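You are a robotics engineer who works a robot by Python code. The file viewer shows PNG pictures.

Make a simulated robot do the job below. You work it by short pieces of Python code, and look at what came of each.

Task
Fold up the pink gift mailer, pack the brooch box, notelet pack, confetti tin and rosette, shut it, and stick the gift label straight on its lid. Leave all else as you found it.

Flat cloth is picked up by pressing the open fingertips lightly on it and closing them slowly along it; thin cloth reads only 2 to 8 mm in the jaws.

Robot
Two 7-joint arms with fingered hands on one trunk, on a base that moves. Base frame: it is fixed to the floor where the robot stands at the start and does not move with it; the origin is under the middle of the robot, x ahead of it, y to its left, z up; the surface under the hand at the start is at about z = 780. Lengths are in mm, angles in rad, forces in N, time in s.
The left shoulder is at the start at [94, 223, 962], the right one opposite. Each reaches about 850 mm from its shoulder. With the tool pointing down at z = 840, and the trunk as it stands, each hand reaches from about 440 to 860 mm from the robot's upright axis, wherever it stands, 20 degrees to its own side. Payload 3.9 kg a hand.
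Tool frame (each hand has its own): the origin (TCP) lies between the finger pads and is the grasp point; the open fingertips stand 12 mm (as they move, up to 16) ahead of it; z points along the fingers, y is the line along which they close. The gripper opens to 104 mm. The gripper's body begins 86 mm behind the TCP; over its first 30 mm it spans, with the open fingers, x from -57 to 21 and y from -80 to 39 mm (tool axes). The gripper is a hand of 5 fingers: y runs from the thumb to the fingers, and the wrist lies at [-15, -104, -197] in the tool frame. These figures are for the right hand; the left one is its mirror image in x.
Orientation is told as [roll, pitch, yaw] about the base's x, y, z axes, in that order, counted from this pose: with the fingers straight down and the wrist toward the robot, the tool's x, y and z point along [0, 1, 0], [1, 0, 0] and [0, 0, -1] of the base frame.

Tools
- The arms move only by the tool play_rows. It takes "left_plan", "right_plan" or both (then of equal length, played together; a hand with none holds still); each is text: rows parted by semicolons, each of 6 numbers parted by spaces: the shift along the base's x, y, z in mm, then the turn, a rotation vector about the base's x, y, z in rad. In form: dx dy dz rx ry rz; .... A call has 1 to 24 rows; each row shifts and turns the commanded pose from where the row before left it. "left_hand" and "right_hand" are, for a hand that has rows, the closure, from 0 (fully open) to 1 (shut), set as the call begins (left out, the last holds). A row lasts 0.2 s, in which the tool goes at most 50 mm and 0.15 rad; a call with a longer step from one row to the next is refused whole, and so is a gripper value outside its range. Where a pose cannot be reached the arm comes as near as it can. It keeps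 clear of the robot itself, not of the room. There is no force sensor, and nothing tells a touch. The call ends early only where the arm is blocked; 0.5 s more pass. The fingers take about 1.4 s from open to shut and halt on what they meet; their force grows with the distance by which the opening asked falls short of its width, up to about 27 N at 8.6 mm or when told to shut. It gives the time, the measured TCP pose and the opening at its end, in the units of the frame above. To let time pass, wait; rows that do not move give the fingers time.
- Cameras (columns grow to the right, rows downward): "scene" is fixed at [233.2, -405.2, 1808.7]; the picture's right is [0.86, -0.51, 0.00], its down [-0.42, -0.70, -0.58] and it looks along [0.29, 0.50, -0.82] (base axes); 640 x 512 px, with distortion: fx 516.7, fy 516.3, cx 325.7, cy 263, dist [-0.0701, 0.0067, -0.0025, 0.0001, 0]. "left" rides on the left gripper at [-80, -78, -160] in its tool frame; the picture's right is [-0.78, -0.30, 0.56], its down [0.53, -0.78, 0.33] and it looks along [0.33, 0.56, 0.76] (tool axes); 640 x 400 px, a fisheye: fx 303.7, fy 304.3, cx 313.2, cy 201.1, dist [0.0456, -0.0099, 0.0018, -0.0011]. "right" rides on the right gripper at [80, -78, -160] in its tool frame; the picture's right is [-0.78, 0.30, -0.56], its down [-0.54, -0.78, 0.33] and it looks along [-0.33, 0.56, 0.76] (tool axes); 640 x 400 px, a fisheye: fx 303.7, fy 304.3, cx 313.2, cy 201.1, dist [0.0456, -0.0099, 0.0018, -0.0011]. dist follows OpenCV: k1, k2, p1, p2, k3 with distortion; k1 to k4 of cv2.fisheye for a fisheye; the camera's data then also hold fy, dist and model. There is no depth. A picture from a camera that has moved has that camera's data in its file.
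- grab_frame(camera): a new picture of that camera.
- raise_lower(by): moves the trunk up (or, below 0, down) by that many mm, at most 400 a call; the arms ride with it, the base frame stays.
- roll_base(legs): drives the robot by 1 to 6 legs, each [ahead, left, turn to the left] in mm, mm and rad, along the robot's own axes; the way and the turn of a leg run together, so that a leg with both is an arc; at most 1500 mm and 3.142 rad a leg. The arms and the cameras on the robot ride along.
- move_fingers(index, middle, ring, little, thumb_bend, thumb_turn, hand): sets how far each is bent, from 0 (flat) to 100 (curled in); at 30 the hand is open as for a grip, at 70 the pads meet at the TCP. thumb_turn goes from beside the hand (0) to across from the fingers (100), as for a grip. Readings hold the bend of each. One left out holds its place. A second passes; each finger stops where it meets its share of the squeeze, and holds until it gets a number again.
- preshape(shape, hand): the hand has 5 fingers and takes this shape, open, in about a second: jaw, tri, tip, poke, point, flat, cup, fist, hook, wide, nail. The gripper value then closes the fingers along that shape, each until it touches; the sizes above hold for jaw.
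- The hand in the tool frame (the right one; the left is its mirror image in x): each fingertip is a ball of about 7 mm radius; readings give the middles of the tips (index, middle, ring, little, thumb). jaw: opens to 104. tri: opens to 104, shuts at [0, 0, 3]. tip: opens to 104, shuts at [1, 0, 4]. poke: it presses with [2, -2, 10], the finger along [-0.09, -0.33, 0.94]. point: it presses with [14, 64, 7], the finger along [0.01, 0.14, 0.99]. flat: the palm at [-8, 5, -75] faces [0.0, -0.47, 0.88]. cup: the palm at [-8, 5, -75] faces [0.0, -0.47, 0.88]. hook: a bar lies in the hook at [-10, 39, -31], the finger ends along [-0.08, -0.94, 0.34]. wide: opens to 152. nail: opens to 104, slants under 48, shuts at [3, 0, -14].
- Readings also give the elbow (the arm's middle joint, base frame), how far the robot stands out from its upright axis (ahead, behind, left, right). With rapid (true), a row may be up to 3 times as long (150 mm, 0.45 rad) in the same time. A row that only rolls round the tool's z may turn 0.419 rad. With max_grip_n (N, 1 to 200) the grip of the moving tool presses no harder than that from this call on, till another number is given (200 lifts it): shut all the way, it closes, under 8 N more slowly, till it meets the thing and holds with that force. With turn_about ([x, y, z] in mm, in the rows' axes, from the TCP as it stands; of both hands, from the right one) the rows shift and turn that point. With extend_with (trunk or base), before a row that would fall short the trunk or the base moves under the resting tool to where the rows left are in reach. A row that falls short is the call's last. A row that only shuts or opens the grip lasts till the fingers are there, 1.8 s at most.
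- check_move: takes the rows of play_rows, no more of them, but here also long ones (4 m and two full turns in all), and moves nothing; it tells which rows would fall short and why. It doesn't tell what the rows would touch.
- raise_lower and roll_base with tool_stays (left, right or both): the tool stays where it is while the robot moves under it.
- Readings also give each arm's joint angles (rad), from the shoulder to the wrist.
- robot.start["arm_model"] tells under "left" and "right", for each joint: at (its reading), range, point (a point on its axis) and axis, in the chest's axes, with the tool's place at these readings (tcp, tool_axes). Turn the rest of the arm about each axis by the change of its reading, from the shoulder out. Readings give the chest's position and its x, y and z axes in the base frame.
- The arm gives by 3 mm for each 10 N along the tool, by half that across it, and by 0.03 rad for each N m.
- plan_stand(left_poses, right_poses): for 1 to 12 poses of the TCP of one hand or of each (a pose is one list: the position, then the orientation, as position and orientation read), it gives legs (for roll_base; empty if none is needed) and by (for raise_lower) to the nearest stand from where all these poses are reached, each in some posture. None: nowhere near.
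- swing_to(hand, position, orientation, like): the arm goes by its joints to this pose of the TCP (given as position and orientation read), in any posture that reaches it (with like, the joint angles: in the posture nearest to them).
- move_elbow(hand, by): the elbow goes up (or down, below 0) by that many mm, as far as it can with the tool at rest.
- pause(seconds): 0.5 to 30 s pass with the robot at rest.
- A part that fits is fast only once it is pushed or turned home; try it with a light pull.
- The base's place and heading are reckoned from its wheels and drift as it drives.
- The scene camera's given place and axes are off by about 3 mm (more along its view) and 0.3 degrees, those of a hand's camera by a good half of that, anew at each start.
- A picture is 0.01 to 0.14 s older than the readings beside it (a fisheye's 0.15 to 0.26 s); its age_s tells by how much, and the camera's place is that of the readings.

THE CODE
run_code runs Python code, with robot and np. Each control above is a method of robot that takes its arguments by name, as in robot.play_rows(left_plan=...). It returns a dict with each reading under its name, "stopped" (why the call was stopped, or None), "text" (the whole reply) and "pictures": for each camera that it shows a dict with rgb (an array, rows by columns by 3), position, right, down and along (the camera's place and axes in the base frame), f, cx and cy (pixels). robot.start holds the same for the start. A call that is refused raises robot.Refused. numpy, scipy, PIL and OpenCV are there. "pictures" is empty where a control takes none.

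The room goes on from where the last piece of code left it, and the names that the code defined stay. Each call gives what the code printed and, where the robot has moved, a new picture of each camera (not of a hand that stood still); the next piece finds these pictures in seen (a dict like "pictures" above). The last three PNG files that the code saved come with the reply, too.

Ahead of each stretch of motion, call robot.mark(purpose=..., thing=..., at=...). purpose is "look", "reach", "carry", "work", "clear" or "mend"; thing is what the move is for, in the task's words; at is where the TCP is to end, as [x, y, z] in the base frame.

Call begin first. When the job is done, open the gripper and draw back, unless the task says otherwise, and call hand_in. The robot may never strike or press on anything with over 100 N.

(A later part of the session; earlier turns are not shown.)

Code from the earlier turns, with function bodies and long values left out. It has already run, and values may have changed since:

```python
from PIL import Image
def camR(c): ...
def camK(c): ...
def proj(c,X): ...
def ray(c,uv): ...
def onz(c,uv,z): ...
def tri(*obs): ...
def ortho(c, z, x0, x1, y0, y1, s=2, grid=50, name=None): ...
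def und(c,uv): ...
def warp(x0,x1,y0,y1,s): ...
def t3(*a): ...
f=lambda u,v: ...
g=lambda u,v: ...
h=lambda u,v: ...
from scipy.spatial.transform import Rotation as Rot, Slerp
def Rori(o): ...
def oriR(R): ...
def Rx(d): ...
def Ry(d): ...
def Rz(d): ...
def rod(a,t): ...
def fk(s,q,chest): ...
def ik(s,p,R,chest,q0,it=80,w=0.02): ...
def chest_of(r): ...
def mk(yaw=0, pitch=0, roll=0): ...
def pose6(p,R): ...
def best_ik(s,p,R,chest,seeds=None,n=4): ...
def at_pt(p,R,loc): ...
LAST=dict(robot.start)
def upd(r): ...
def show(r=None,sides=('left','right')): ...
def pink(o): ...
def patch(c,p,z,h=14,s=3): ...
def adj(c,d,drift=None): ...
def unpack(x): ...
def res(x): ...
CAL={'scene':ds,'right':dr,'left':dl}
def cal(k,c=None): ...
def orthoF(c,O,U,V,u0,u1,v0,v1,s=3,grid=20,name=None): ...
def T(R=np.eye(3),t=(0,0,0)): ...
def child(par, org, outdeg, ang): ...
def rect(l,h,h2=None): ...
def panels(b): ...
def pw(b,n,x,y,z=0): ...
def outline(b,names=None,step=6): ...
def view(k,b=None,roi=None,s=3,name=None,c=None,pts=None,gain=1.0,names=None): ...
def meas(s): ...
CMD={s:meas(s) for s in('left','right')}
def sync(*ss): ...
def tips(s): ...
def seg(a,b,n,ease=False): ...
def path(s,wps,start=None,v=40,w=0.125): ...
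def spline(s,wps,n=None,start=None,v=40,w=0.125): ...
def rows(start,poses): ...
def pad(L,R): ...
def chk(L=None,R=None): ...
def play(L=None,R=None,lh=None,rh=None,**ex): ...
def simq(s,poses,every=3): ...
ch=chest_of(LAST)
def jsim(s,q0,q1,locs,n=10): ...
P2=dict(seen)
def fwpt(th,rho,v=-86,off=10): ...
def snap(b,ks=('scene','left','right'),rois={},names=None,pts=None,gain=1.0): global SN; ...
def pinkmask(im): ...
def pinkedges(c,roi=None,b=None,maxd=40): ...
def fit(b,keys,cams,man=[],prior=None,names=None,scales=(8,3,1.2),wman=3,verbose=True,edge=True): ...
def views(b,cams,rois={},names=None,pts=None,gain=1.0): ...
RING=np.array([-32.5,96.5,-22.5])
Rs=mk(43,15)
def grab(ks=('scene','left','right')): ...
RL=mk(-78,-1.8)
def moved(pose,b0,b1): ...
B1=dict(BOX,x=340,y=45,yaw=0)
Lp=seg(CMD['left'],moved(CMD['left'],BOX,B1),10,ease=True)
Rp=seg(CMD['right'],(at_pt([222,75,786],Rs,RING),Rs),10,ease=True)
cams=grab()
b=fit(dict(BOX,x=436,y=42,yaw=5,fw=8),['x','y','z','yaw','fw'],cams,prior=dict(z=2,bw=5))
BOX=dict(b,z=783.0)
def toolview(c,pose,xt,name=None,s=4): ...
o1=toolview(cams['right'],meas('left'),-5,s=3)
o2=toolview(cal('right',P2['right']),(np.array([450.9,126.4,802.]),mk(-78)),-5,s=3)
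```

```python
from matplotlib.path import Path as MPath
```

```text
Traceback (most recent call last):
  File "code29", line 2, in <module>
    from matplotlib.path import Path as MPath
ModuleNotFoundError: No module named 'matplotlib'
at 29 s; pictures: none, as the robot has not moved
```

```python
JAW0=np.array([[6,59,3],[-11,59,4],[-28,60,0],[-43,57,-19],[0,-60,2]],float)
JAW1=np.array([[6,7,4],[-11,7,4],[-27,8,0],[-42,10,-12],[0,-8,3]],float)
FLAT=np.array([[10.3,92.2,-18.5],[-10.3,104,-17.8],[-31.9,94.9,-20.8],[-52.9,72.8,-32],[47.6,51.4,-44.2]])
def jaw(cl): return JAW0+(JAW1-JAW0)*cl
MCP=np.array([[10,30,-82],[-10,32,-87],[-29,29,-87],[-46,20,-88]],float); FL=[(49,24,19),(52,29,21),(50,26,20),(41,21,18)]
def spheres(s,tp):
    # tp: tips as for the right hand
    S=[]
    for i in range(4):
        a=MCP[i]; t=np.array(tp[i],float); D=np.linalg.norm(t-a); l=FL[i]
        ph=np.linspace(0,1.9,60); xs=l[0]+l[1]*np.cos(ph)+l[2]*np.cos(1.7*ph); ys=l[1]*np.sin(ph)+l[2]*np.sin(1.7*ph)
        j=np.argmin(abs(np.hypot(xs,ys)-D)); f=ph[j]; g=np.arctan2(ys[j],xs[j])
        e=(t-a)/D; n=np.cross([1,0,0],e); n/=np.linalg.norm(n)   # palm side
        d=lambda an:e*np.cos(an)+n*np.sin(an)
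        p1=a+l[0]*d(-g); p2=p1+l[1]*d(f-g)
        nm='imrl'[i]
        for A,B,r0,r1,k in[(a,p1,10,9,5),(p1,p2,9,8,3),(p2,t,7.5,7,3)]:
            for u in np.linspace(0,1,k,endpoint=False): S.append((*(A+(B-A)*u),r0+(r1-r0)*u,nm))
        S.append((*t,7,nm+'T'))
    a=np.array([2,-30,-90.]); t=np.array(tp[4],float); D=np.linalg.norm(t-a); e=(t-a)/D
    n=np.array([0,-1,0.])-e*(-e[1]); n/=np.linalg.norm(n)+1e-9; bulge=np.sqrt(max(97**2-D**2,0))/2.3
    for u,r in zip(np.linspace(0,1,10),[17,18,16,13,11,10,10,9.5,9,8]): S.append((*(a+(t-a)*u+n*bulge*4*u*(1-u)),r,'t' if u<1 else 'tT'))
    for x in(8,-16,-42):
        for y,z in[(18,-90),(0,-101),(-18,-112)]: S.append((x,y,z,16,'palm'))
    S+=[(-15,-40,-120,28,'base'),(-15,-55,-138,35,'collar'),(-15,-75,-160,35,'collar'),(-15,-104,-197,54,'wrist'),(84,-85,-169,26,'cam'),(45,-85,-165,9,'boom'),(20,-85,-165,9,'boom')]
    P_=np.array([q[:4] for q in S],float)
    if s=='left': P_[:,0]*=-1
    return P_,[q[4] for q in S]
def curtips(s):
    t=np.array(LAST[s+'_fingertips'],float)
    if s=='left': t[:,0]*=-1
    return t
def polydist(q,poly):
    poly=np.array(poly,float); a=poly; b_=np.roll(poly,-1,0); e=b_-a
    t=np.clip(((q[:,None,:2]-a)*e).sum(-1)/(e*e).sum(-1),0,1); d=np.linalg.norm(q[:,None,:2]-(a+t[...,None]*e),axis=-1).min(1)
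    cr=((a[:,1]>q[:,None,1])!=(b_[:,1]>q[:,None,1]))&(q[:,None,0]<e[:,0]*(q[:,None,1]-a[:,1])/(e[:,1]+1e-12)+a[:,0])
    d[cr.sum(1)%2==1]=0
    return np.hypot(d,q[:,2]+1.5)-1.5
OBST={'table':([288,-107,745],[850,480,780]),'table2':([425,-900,745],[850,-107,780]),'shelf':([637,-280,1118],[860,340,1600]),'wall':([850,-900,0],[900,900,2000]),
'cap1':([520,238,780],[592,305,803]),'cap2':([595,360,780],[660,425,803]),'redjar':([522,-262,780],[567,-214,820]),'whitejar':([655,-180,780],[700,-133,820]),'disp':([585,-335,780],[725,-200,862]),
'brooch':([400,348,780],[480,428,797]),'note':([622,252,780],[712,314,791]),'tin':([740,-120,780],[795,-62,795]),'ros':([745,358,780],[800,412,800])}
def clear(s,pose,tp,b=None,lim=12,skip=(),other=None):
    S,nm=spheres(s,tp); W=S[:,:3]@pose[1].T+pose[0]; out={}
    def add(n,d):
        for j in np.argsort(d):
            if d[j]>lim: break
            out.setdefault(n,{}).setdefault(nm[j],round(float(d[j])))
    if b:
        for n,(M,poly) in panels(b).items():
            if n not in skip: add(n,polydist((W-M[:3,3])@M[:3,:3],poly)-S[:,3])
    for n,(lo,hi) in OBST.items():
        if n not in skip: add(n,np.linalg.norm(np.maximum(np.maximum(np.array(lo)-W,W-np.array(hi)),0),axis=1)-S[:,3])
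    if other:
        S2,_=spheres('left' if s=='right' else 'right',other[1]); W2=S2[:,:3]@other[0][1].T+other[0][0]
        add('other',(np.linalg.norm(W[:,None]-W2,axis=-1)-S2[:,3]).min(1)-S[:,3])
    return '; '.join(n+':'+','.join('%s %d'%kv for kv in list(v.items())[:4]) for n,v in out.items())
def bx(u,v,h,b=None):
    b=b or BOX; return Rz(b['yaw'])@np.array([u,v,0.])+[b['x'],b['y'],b['z']+h]
def lean(R,deg,b=None):
    b=b or BOX; return Rot.from_rotvec(Rz(b['yaw'])[:,1]*np.radians(deg)).as_matrix()@R
RK=lean(mk(-85+BOX['yaw']),12); HK=(bx(84,62,14),RK)
ch2=(ch[0]+[115,0,0],ch[1])
print(ik('left',*HK,ch2,LAST['left_joint angles'])[:3])
for al in(0,40,55,62,68):
    print(al,clear('left',HK,jaw(1),dict(BOX,tilt=al,bw=al,fw=18 if al else 8),lim=20))
```

```text
(array([ 1.078,  0.283, -0.951,  0.941,  1.514, -1.353, -0.913]), np.float64(0.01014701959367533), np.float64(0.000898002890318993))
0 base:iT 6,tT 7,i 10,t 15; bw:mT 1,rT 1,tT 3,iT 4; lid:lT 20; table:mT 4,rT 4,tT 6,iT 7
40 base:iT 6,tT 8,i 10,t 15; bw:mT 1,rT 1,tT 3,iT 4; lid:lT 20; table:mT 4,rT 4,tT 6,iT 7
55 base:iT 5,tT 8,i 8,t 13; bw:mT 1,rT 1,tT 3,iT 4; lid:lT 20; table:mT 4,rT 4,tT 6,iT 7
62 base:iT 4,i 7,tT 7,t 12; bw:mT 1,rT 1,tT 3,iT 4; efl:cam 12; lid:lT 20; table:mT 4,rT 4,tT 6,iT 7
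68 base:iT 3,i 6,tT 7,t 10; fw:cam 12; bw:mT 1,rT 1,tT 3,iT 4; efl:cam -9; lid:lT 20; table:mT 4,rT 4,tT 6,iT 7
at 29 s; pictures: none, as the robot has not moved
```

```python
RING=np.array(LAST['right_fingertips'][2]); print(LAST['right_fingertips'])
Rs=mk(48,22)
robot.mark(purpose='reach',thing='pink gift mailer back wall',at=[float(v) for v in HK[0]])
r=play(path('left',[([350,122,815],mk(-82),2)]),path('right',[(at_pt([235,82,776],mk(45,18),RING),mk(45,18),2)]))
r=play(path('left',[([392,112,822],RK,4)]),path('right',[(at_pt([262,100,768],Rs,RING),Rs,4)]),lh=0.93)
r=upd(robot.roll_base(legs=[[115,0,0]],tool_stays='right')); print(r['text'])
```

```text
[[11.9, 97.8, -25.8], [-11.0, 106.3, -18.9], [-31.7, 95.2, -20.0], [-55.5, 75.2, -36.9], [40.1, 55.4, -47.3]]
left at [350.7 119.3 814.8] err [ 0.7 -2.7 -0.2] [-0.  -0.3  0.1] gap 124.1 q [0.929, 0.52, -0.935, 1.513, 1.368, -1.234, -0.723]
right at [151.5  44.2 728.7] err [-1.4 -0.6  1.1] [-0.   0.2 -0.3] gap 0.0 q [0.056, 0.571, -0.949, 2.171, -0.012, -0.775, 0.414]
left at [392.5 111.6 824.5] err [ 0.5 -0.4  2.5] [ 0.3  0.1 -0.1] gap 26.2 q [1.082, 0.326, -0.925, 1.061, 1.503, -1.398, -0.827]
right at [185.1  59.9 714.8] err [ 0.7 -1.3  1. ] [ 0.3  0.3 -0.2] gap 0.0 q [0.145, 0.548, -0.976, 2.026, 0.061, -0.607, 0.375]
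clock: 34.5
left_position: [506.5, 110.6, 823.8]
left_orientation: [-0.206, 0.023, -1.404]
left_finger_gap: 6.6
left_shape: jaw
left_bend: [67.0, 67.0, 67.0, 67.0, 67.0, 100.0]
left_fingertips: [[-5.5, 11.3, 3.6], [10.6, 10.7, 4.1], [26.5, 10.9, 0.2], [42.4, 12.7, -12.2], [0.0, -11.3, 3.2]]
left_joint angles: [1.08, 0.326, -0.925, 1.059, 1.501, -1.396, -0.829]
left_elbow: [277.7, 358.7, 1003.5]
right_position: [182.6, 59.2, 714.1]
right_orientation: [0.007, -0.384, 0.831]
right_finger_gap: 0.0
right_shape: flat
right_bend: [0.0, 0.0, 1.0, 1.0, 70.0, 0.0]
right_fingertips: [[11.9, 97.8, -25.8], [-11.0, 106.3, -18.9], [-31.8, 95.3, -20.0], [-55.5, 75.2, -36.9], [40.1, 55.4, -47.3]]
right_joint angles: [-0.227, 0.569, -0.958, 2.203, -0.284, -0.59, 0.426]
right_elbow: [-68.7, -341.2, 873.5]
trunk travel left (down, up): [-270.0, 121.0]
robot x, y, heading: [-25.9, 47.1, 0.002]
stands out: [623.0, 384.0, 393.0, 462.0]
chest position: [-39.1, 43.8, 1155.5]
chest axes: [[0.9985, 0.0006, -0.0544], [-0.0006, 1.0, 0.0001], [0.0544, -0.0001, 0.9985]]
at 35 s; pictures: scene, right, left
```

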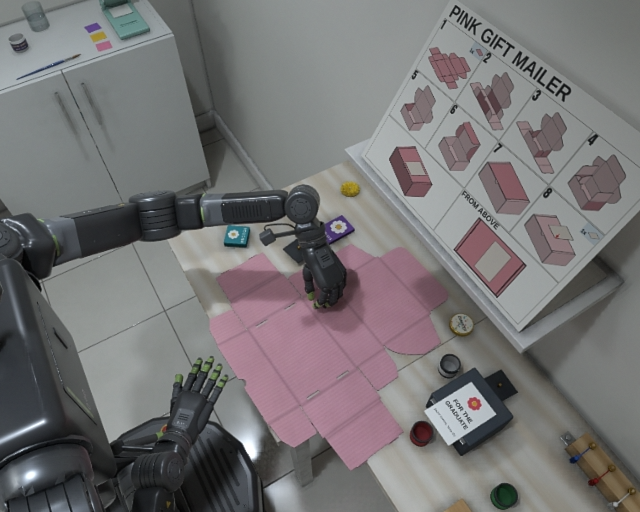

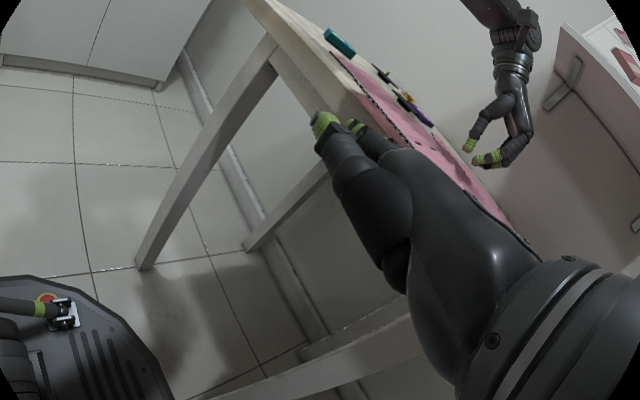

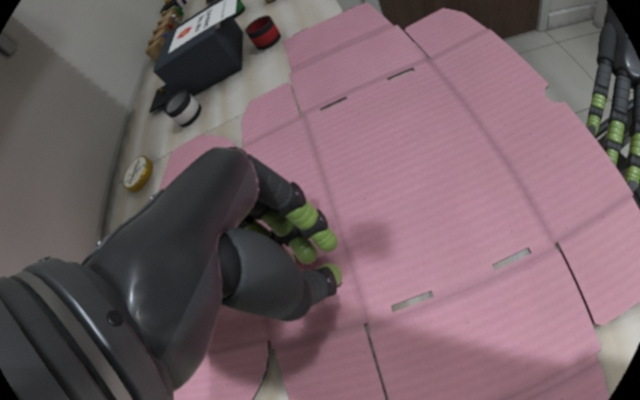

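```python
cams={k:cal(k) for k in('scene','left','right')}
for k in('scene','left'):
    fit(BOX,['x','y','yaw','fw'],{k:cams[k]},scales=(4,1.5))
fit(BOX,['x','y','z','yaw','fw'],{k:cams[k] for k in('left','right')},scales=(4,1.5))
print(tips('right').round(1), meas('left'),CMD['left'][0]+[115,0,0],CMD['right'][0])
views(BOX,cams,pts=tips('right'),rois={'right':(300,0,560,260)})
```

```text
{'x': 433.4, 'y': 40.5, 'yaw': 4.6, 'fw': 9.9} n {'scene': 382} med 0.31
{'x': 430.0, 'y': 36.4, 'yaw': 4.7, 'fw': 8.0} n {'left': 500} med 0.64
{'x': 429.7, 'y': 36.4, 'z': 783.2, 'yaw': 4.8, 'fw': 7.2} n {'left': 498, 'right': 203} med 0.66
[[228.5 126.9 774.7]
 [252.5 119.3 771.4]
 [260.8  97.5 768.1]
 [261.6  63.  776.1]
 [175.8 110.8 779. ]] (array([506.5, 110.6, 823.8]), array([[ 0.964,  0.166, -0.205],
       [ 0.167, -0.986, -0.012],
       [-0.204, -0.023, -0.979]])) [507. 112. 822.] [184.393  61.183 713.794]
at 35 s; pictures: a.png, b.png, c.png
```

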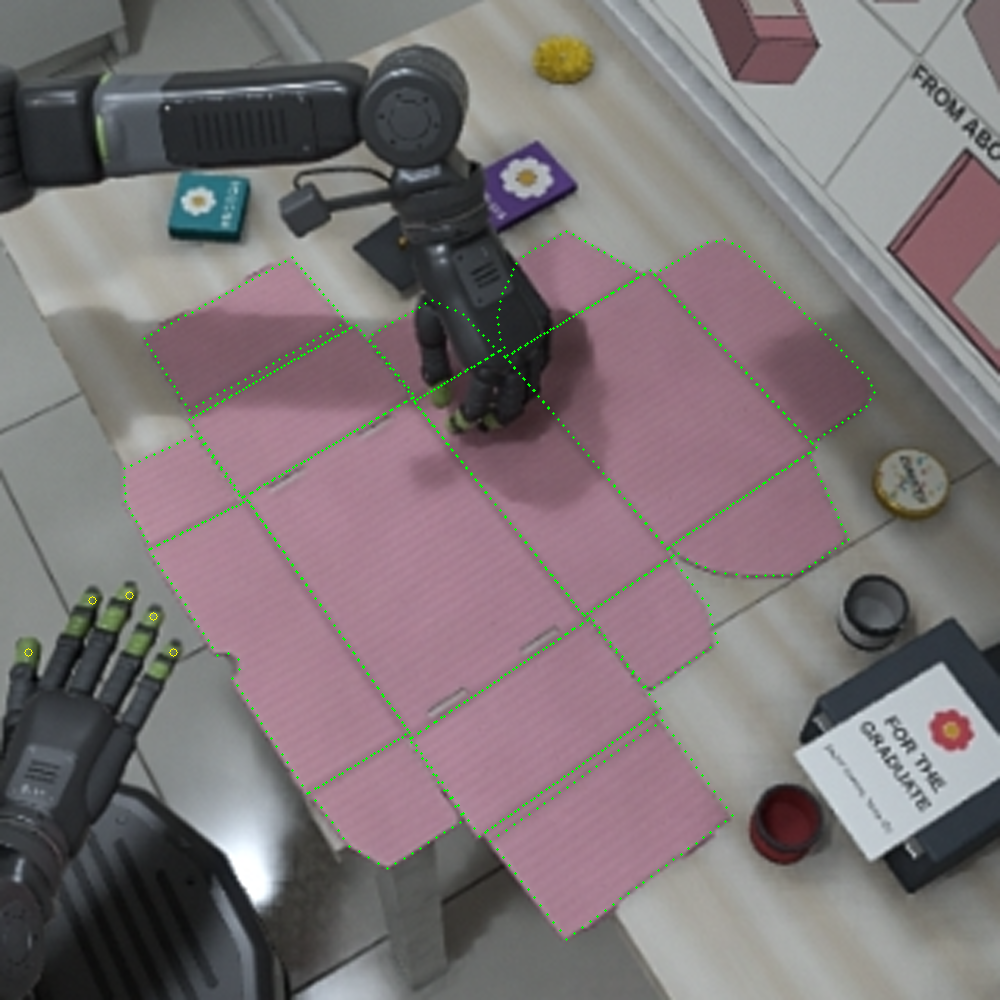

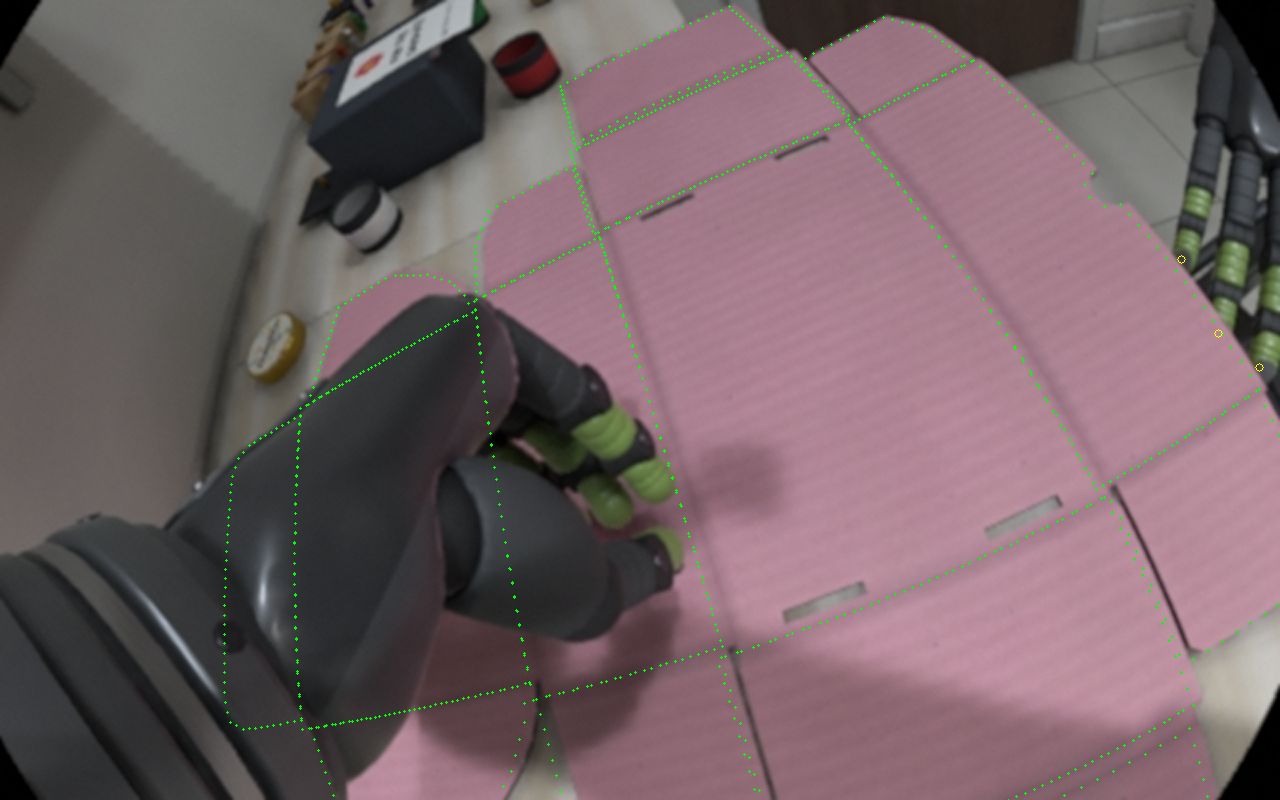

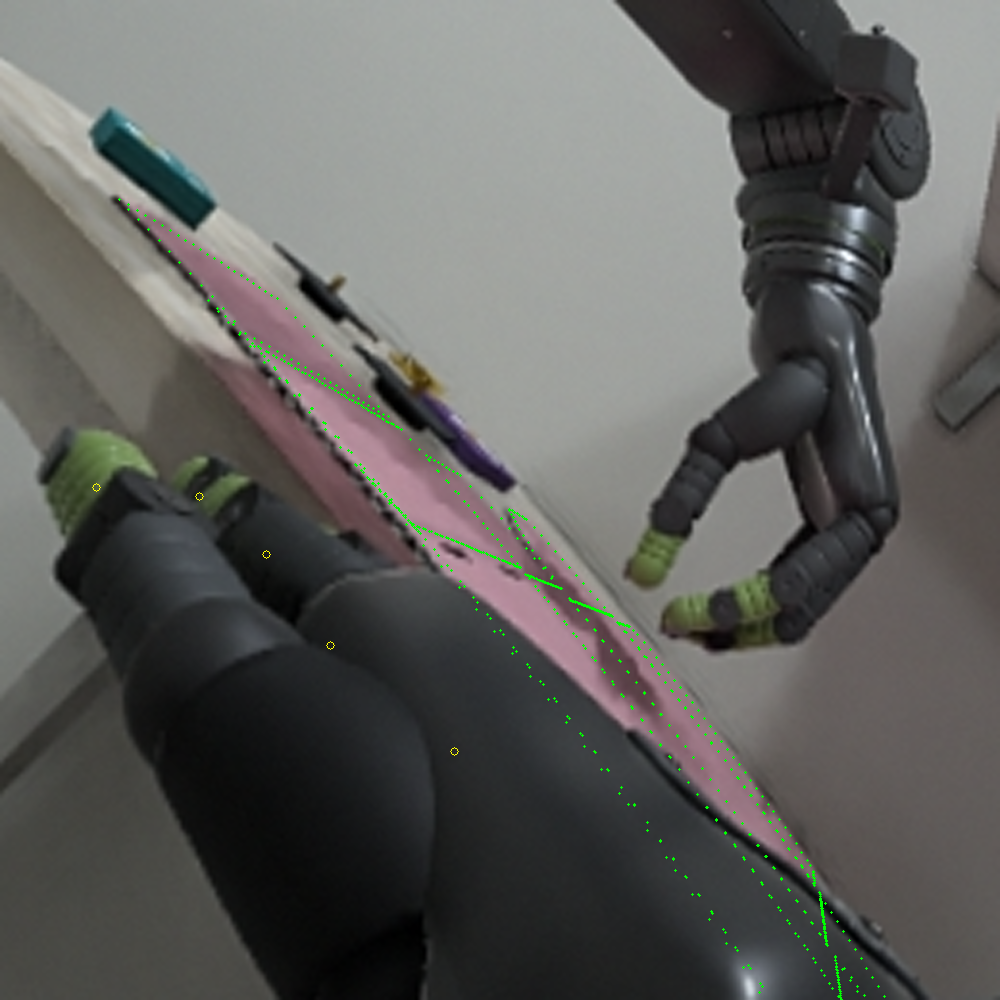

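```python
SOFF=np.array([-3.3,-3.7,0.])
def cal(k,c=None):
    c=adj(c if c is not None else seen[k],CAL[k])
    if k=='scene': c['position']=c['position']+SOFF
    return c
for n in OBST: OBST[n]=(np.array(OBST[n][0])+SOFF,np.array(OBST[n][1])+SOFF)
BOX.update(x=430.0,y=36.6,yaw=4.7,fw=8)
CMD['left']=(CMD['left'][0]+[115,-1,0],CMD['left'][1]); CMD['right']=(CMD['right'][0]+[-1,-1.5,0.5],CMD['right'][1])
robot.mark(purpose='reach',thing='pink gift mailer back wall',at=[float(v) for v in bx(85,62,12)])
Lp=path('left',[(bx(85,62,20),RK,2),(bx(85,62,9),RK,2)])
Rp=[(at_pt(p,Rs,RING),Rs) for p in ([270,100,772],[274.5,100,778],[275.5,100,784],[276.5,100,789])]
r=play(Lp,Rp); print(tips('left').round(1),tips('right').round(1))
def kpt(al,rho=60,v=-62): return pw(dict(BOX,tilt=al,fw=8+9*min(1,al/28)),'fw',rho,v,-10)
print([kpt(a).round(0) for a in (3,8,16,24,32,58)])
robot.mark(purpose='work',thing='pink gift mailer back crease',at=[float(v) for v in at_pt(kpt(58),mk(48,28),RING)])
Rp=[(at_pt([285,98,790.5],Rs,RING),Rs)]+[(at_pt(kpt(a,rho),mk(48,22+a/10),RING),mk(48,22+a/10)) for a,rho in ((3,63),(8,61),(14,60),(20,60),(26,60),(32,60))]
chk(None,Rp)
r=play(None,Rp)
cams=grab()
b=fit(dict(BOX,tilt=32,bw=32,fw=17),['x','y','yaw','tilt','fw','bw','lid','z'],cams,prior=dict(z=2,lid=5))
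views(b,cams)
```

```text
left at [509.1 105.2 797.8] err [-0.5 -0.2  5.8] [ 0.2 -0.4 -0.1] gap 7.4 q [1.056, 0.291, -0.93, 0.991, 1.485, -1.356, -0.887]
right at [199.7  61.2 734.6] err [ 0.8  0.  -0.2] [ 0.3  0.3 -0.2] gap 0.0 q [-0.157, 0.571, -0.967, 2.25, -0.211, -0.668, 0.405]
[[504.9  93.1 795.2]
 [521.1  97.7 791.8]
 [538.5  98.7 792.7]
 [554.6  99.9 801. ]
 [506.3 115.9 795.6]] [[245.6 128.9 795.2]
 [269.6 121.3 791.9]
 [277.9  99.5 788.6]
 [278.8  66.  796.6]
 [192.9 112.8 799.5]]
[array([293.,  88., 793.]), array([295.,  88., 813.]), array([302.,  88., 843.]), array([314.,  89., 872.]), array([329.,  90., 898.]), array([396.,  96., 960.])]
every row is in reach
right fingertips at the last pose, as now bent (base frame): [[297.0, 119.0, 905.0], [320.0, 111.0, 902.0], [329.0, 90.0, 898.0], [329.0, 57.0, 905.0], [244.0, 103.0, 906.0]]
left at [510.2 103.1 798.6] err [ 0.6 -2.3  6.6] [ 0.  -0.4  0.1] gap 7.2 q [1.056, 0.291, -0.929, 0.993, 1.485, -1.358, -0.885]
right at [252.1  55.4 839.6] err [-1.   1.4  0.7] [ 0.5  0.4 -0.2] gap 0.0 q [0.089, 0.586, -0.909, 2.466, 0.061, -0.937, 0.377]
{'x': 432.8, 'y': 36.1, 'yaw': 4.9, 'tilt': 30.6, 'fw': 19.6, 'bw': 28.3, 'lid': 2.6, 'z': 783.2} n {'scene': 375, 'left': 440, 'right': 32} med 0.54
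at 39 s; pictures: scene, right, left, a.png, b.png, c.png
```

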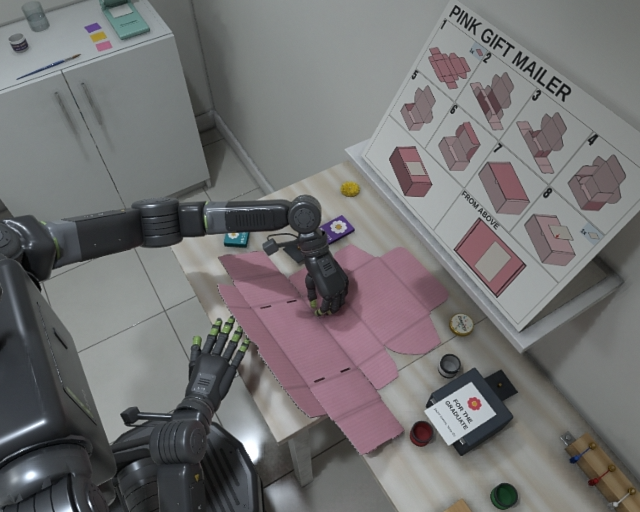

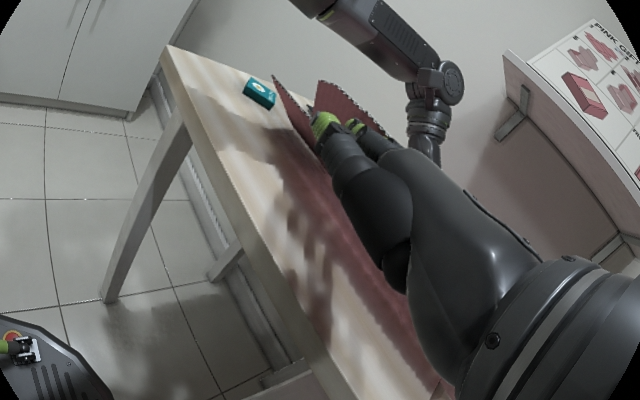

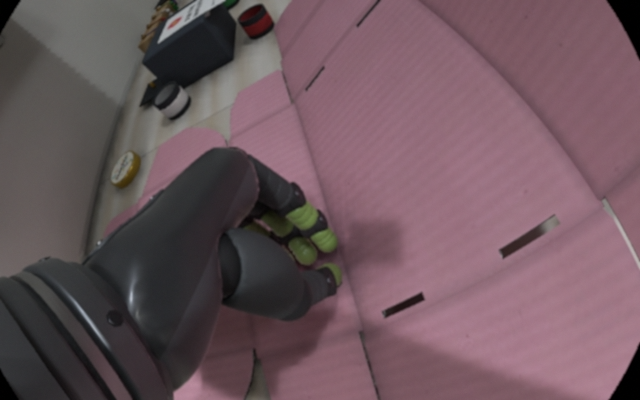

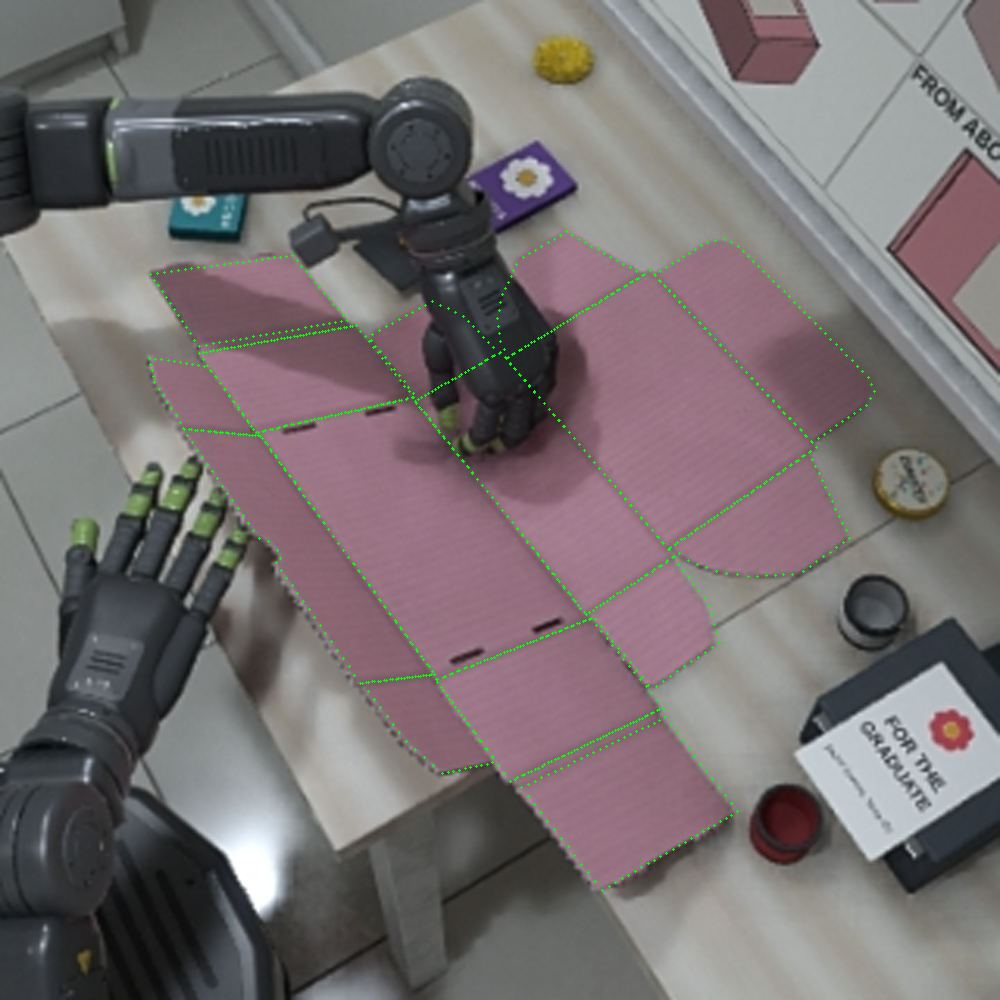

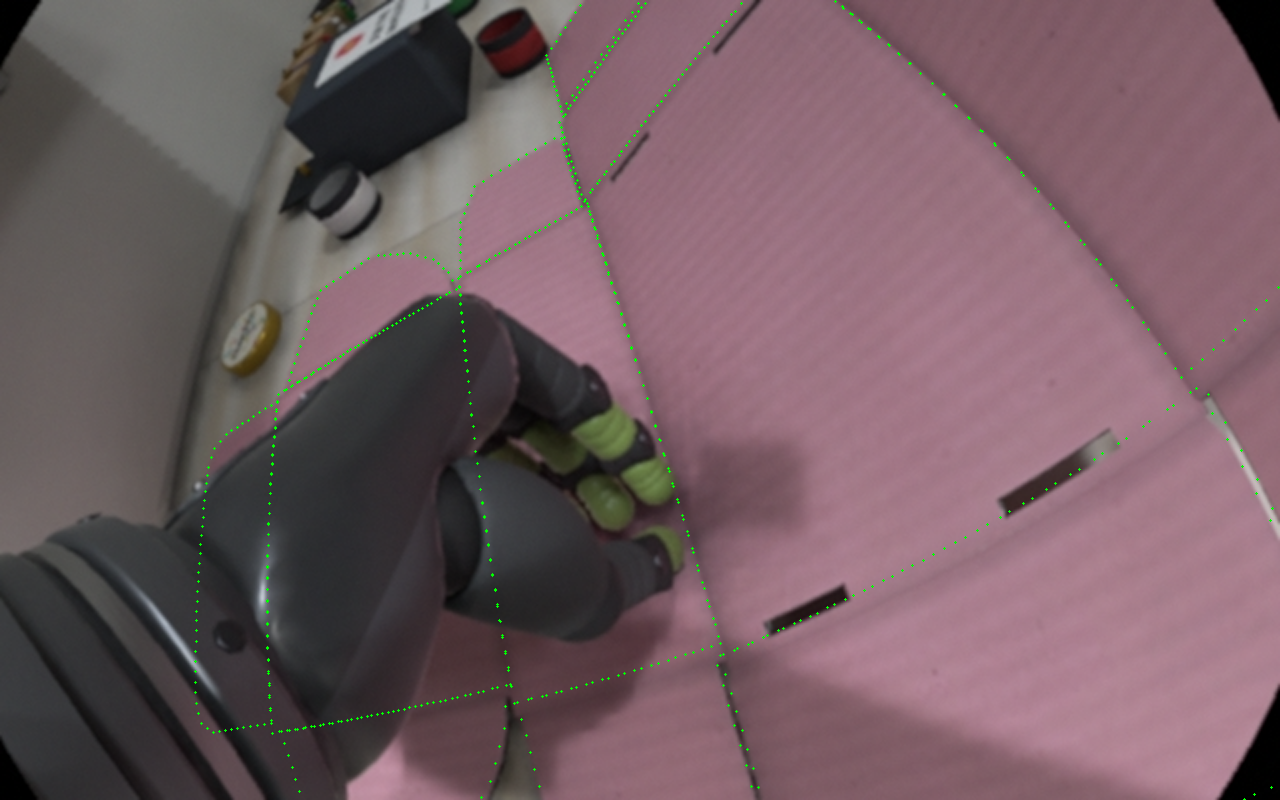

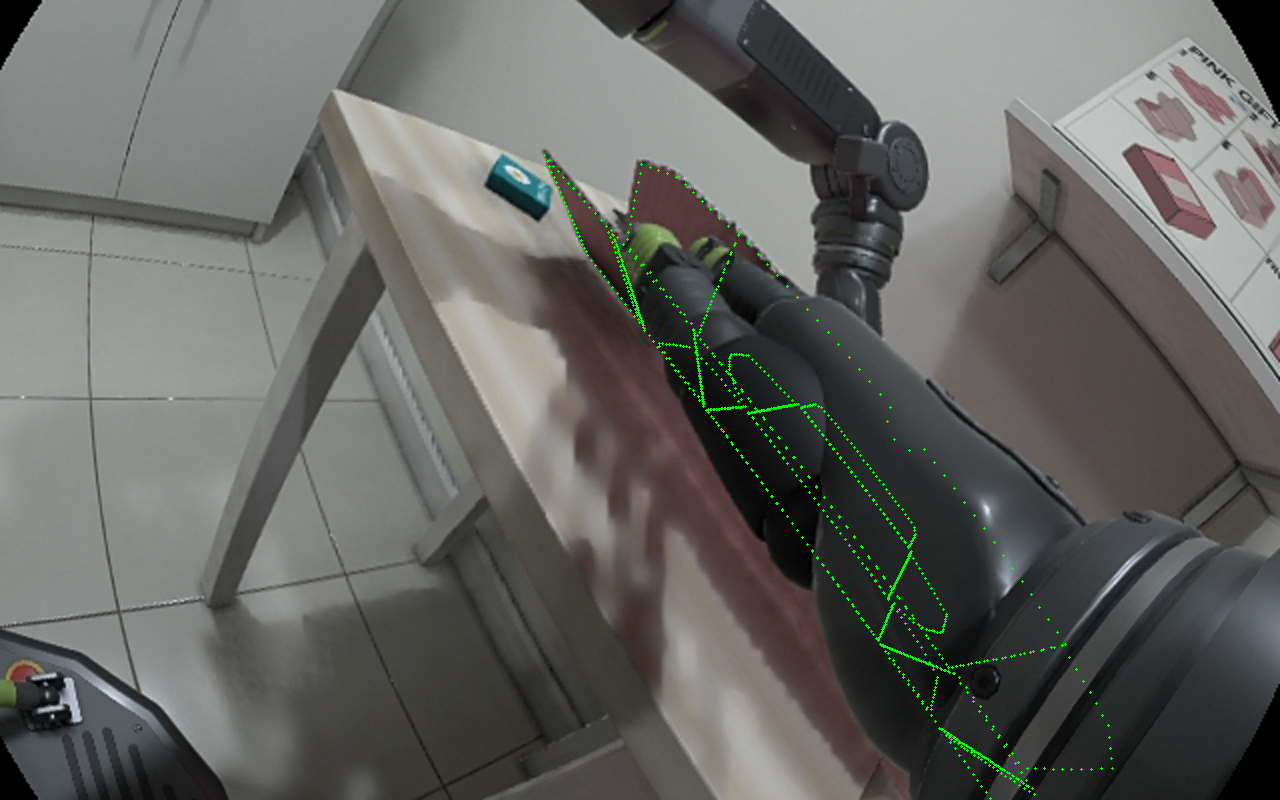

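```python
BOX.update(x=b['x'],y=b['y'],yaw=b['yaw'])
def kpt(al,rho=60,v=-62): return pw(dict(BOX,tilt=al,fw=19.5),'fw',rho,v,-10)
print(kpt(30.6).round(1),tips('right')[2].round(1),tips('right')[3].round(1))
for al in(55,60,63): print(al,clear('left',meas('left'),curtips('left'),dict(BOX,tilt=al,bw=al-2,fw=21),lim=20,skip=('table','bw','lid')))
off=tips('right')[2]-kpt(30.6)
Rp=[(at_pt(kpt(a,rho)+off,mk(48,22+a/10),RING),mk(48,22+a/10)) for a,rho in ((36,60),(42,61),(48,62),(53,62),(57,62),(60,62))]
r=play(None,Rp)
cams=grab()
b=fit(dict(BOX,tilt=60,bw=58,fw=20,lid=2),['x','y','yaw','tilt','fw','bw','lid','z'],cams,prior=dict(z=2,lid=5))
views(b,cams)
```

```text
[330.1  89.5 895.4] [328.3  91.1 898. ] [328.2  57.1 903.4]
55 base:iT 6,tT 7,i 9,t 13
60 base:iT 5,tT 7,i 8,t 12; efl:cam 13
63 base:iT 4,tT 7,i 7,t 11; fw:cam 18; efl:cam 3
left at [510.1 103.5 798.4] err [ 0.5 -1.9  6.4] [ 0.2 -0.4 -0.1] gap 6.7 q [1.056, 0.291, -0.93, 0.991, 1.485, -1.358, -0.887]
right at [331.2  63.8 906.2] err [ 0.1  0.4 -0. ] [0.3 0.5 0.1] gap 0.0 q [0.408, 0.517, -0.82, 2.393, 0.351, -1.054, 0.37]
{'x': 432.7, 'y': 36.9, 'yaw': 4.9, 'tilt': 60.4, 'fw': 19.0, 'bw': 60.2, 'lid': 0.6, 'z': 780.8} n {'scene': 388, 'left': 404, 'right': 345} med 0.73
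at 40 s; pictures: scene, right, a.png, b.png, c.png
```

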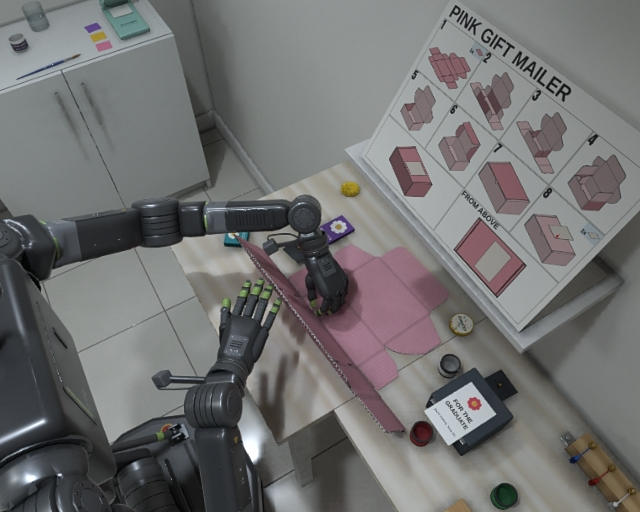

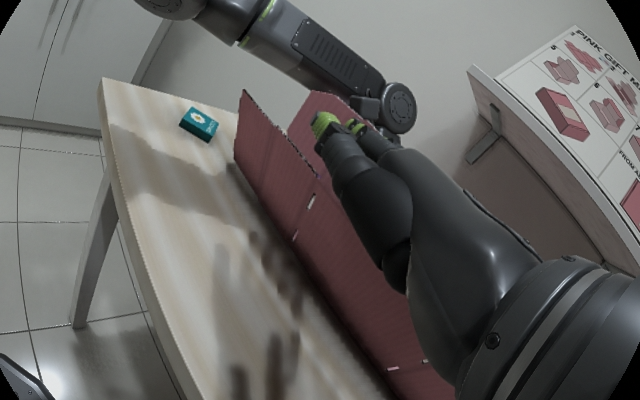

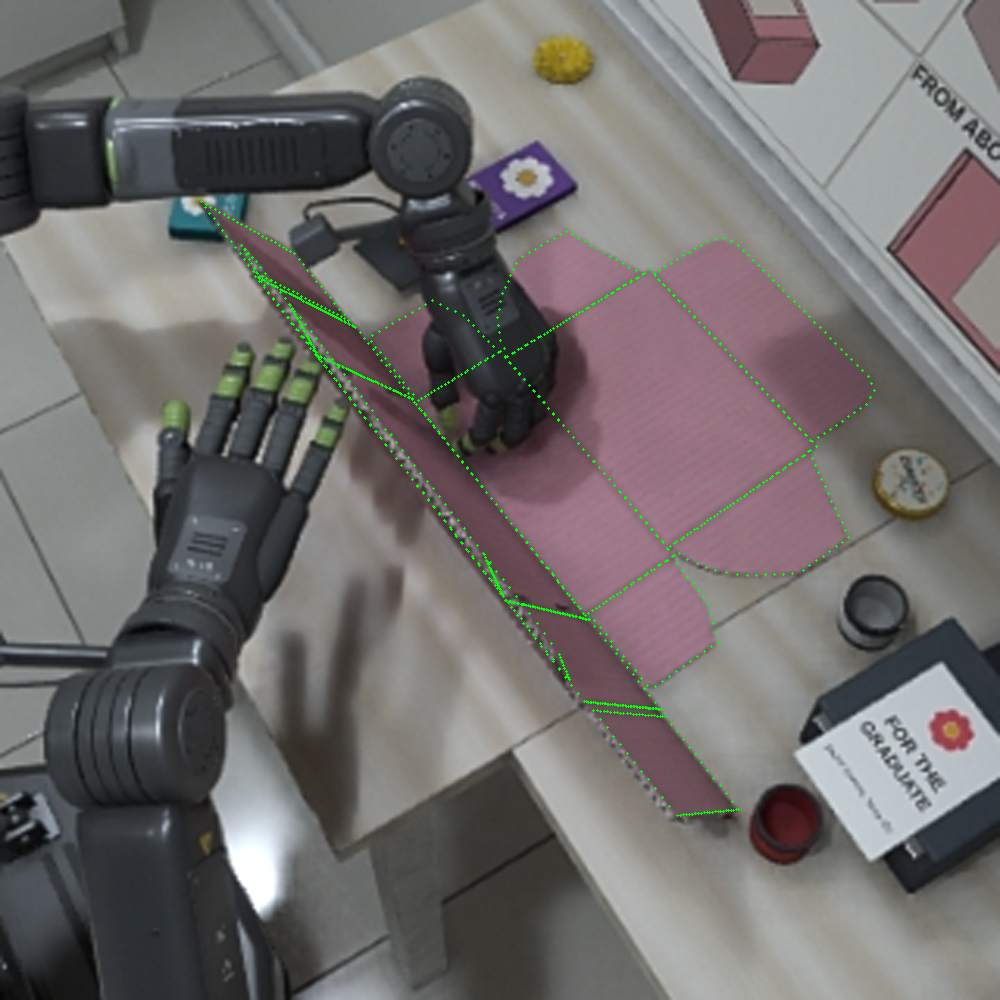

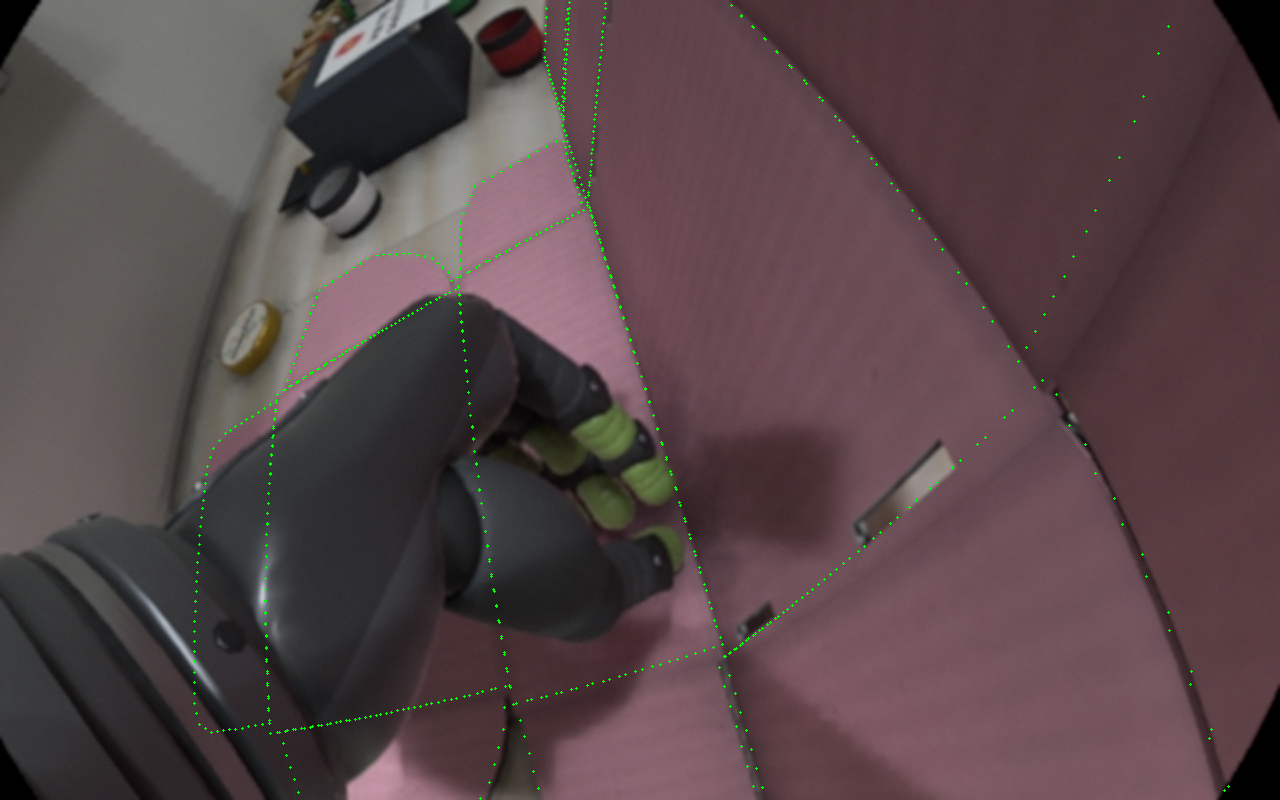

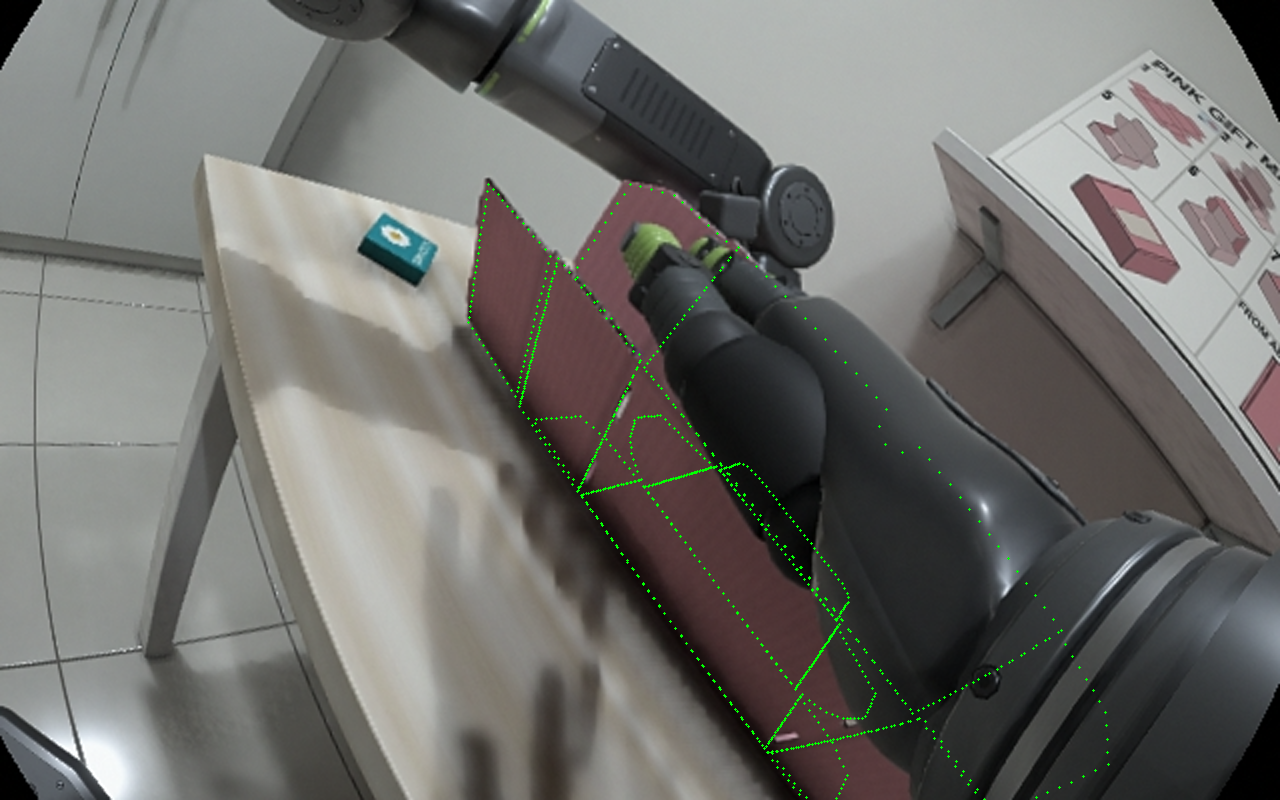

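```python
BOX.update(x=b['x'],y=b['y'],yaw=b['yaw'],fw=8,tilt=0,bw=32,lid=0)
def wingR(th,psi=0,gam=0,b=None):
    b=b or BOX; n=np.array([-np.sin(np.radians(th)),0,np.cos(np.radians(th))]); y=-n; z=np.array([0,-1.,0]); R=np.c_[np.cross(y,z),y,z]
    return Rz(b['yaw'])@R@Ry(psi)@Rx(gam)
def touch(s,R,tp,b,panel,x,y,j=1,side=-1,gap=0,fing=(0,1,2,3)):
    # place hand so tip j is over (x,y) of the panel and the nearest of fing touches the given side
    t=np.array(tp,float).copy()
    if s=='left': t[:,0]*=-1
    M=panels(b)[panel][0]; n=M[:3,2]*side; w=t@R.T
    h=(w[list(fing)]-w[j])@n; off=(10 if side<0 else 7)+gap-h.min()
    return (M@[x,y,0,1])[:3]+n*off-w[j],R
ch=chest_of(LAST); q=np.array(LAST['left_joint angles'])
tpL=jaw(0.5)
def wstate(bw,k=1): return dict(BOX,bw=bw,lid=15*k,wl=9*k)
WP=[]
for bw,k,th,psi in[(32,0,48,-15),(45,0.5,58,-12),(60,1,75,-8),(80,1,90,0),(100,1,102,0),(118,1,112,0)]:
    bb=wstate(bw,k); R=wingR(th,psi); H_=touch('left',R,tpL,bb,'wl',32,-86,fing=(0,1,2)); WP.append(H_)
    q,e,ea,pts=ik('left',*H_,ch,q,it=200)
    print(bw,H_[0].round(0),'q',q.round(2),round(e,1),'wr',pts[5].round(0),'elb',pts[3].round(0)); print('   ',clear('left',H_,tpL,bb,lim=14))
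RH=mk(30,16); HH=touch('right',RH,FLAT,BOX,'base',32,25,side=1,fing=(0,1,2))
print(HH[0],ik('right',*HH,ch,LAST['right_joint angles'])[:3],(FLAT@RH.T+HH[0]).round(0))
print(clear('right',HH,FLAT,wstate(120),lim=20,other=(WP[-1],tpL)))
```

```text
32 [621. 189. 887.] q [ 0.7   0.51 -0.58  1.13  1.91 -0.65  1.03] 0.0 wr [484. 365. 908.] elb [186. 418. 933.]
    wl:iT 0,i 3,mT 4,m 9; cap1:palm 8,l 9
45 [584. 187. 927.] q [ 0.61  0.6  -0.54  1.38  1.88 -0.57  0.98] 0.0 wr [450. 366. 935.] elb [157. 445. 930.]
    wl:iT 0,mT 1,i 4,rT 4
60 [529. 182. 951.] q [ 0.42  0.63 -0.4   1.6   1.93 -0.52  0.67] 0.0 wr [401. 365. 937.] elb [112. 453. 909.]
    wl:mT 0,iT 0,rT 1,lT 3
80 [470. 175. 957.] q [ 0.25  0.66 -0.3   1.8   1.9  -0.49  0.41] 0.1 wr [350. 363. 942.] elb [ 67. 463. 900.]
    wl:mT 0,rT 0,lT 1,iT 2
100 [415. 171. 945.] q [ 0.02  0.52 -0.12  1.9   2.04 -0.58 -0.02] 0.0 wr [299. 359. 908.] elb [  7. 429. 869.]
    wl:lT -1,rT 0,l 1,mT 2
118 [370. 167. 919.] q [-0.13  0.36 -0.    1.89  2.14 -0.76 -0.38] 0.0 wr [262. 356. 866.] elb [-40. 383. 849.]
    wl:lT -3,l -1,rT 0,r 4
[375.     25.898 746.803] (array([ 0.216,  0.413, -0.812,  2.019,  0.027, -0.959,  0.476]), np.float64(0.0001724445566770442), np.float64(2.6666357380525975e-05)) [[442.  77. 790.]
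 [462.  65. 793.]
 [465.  41. 793.]
 [454.  11. 798.]
 [383.  86. 803.]]
base:iT 0,mT 3,rT 3,i 5; fw:t 17; table:iT 3,mT 6,rT 6,i 8
at 40 s; pictures: none, as the robot has not moved
```

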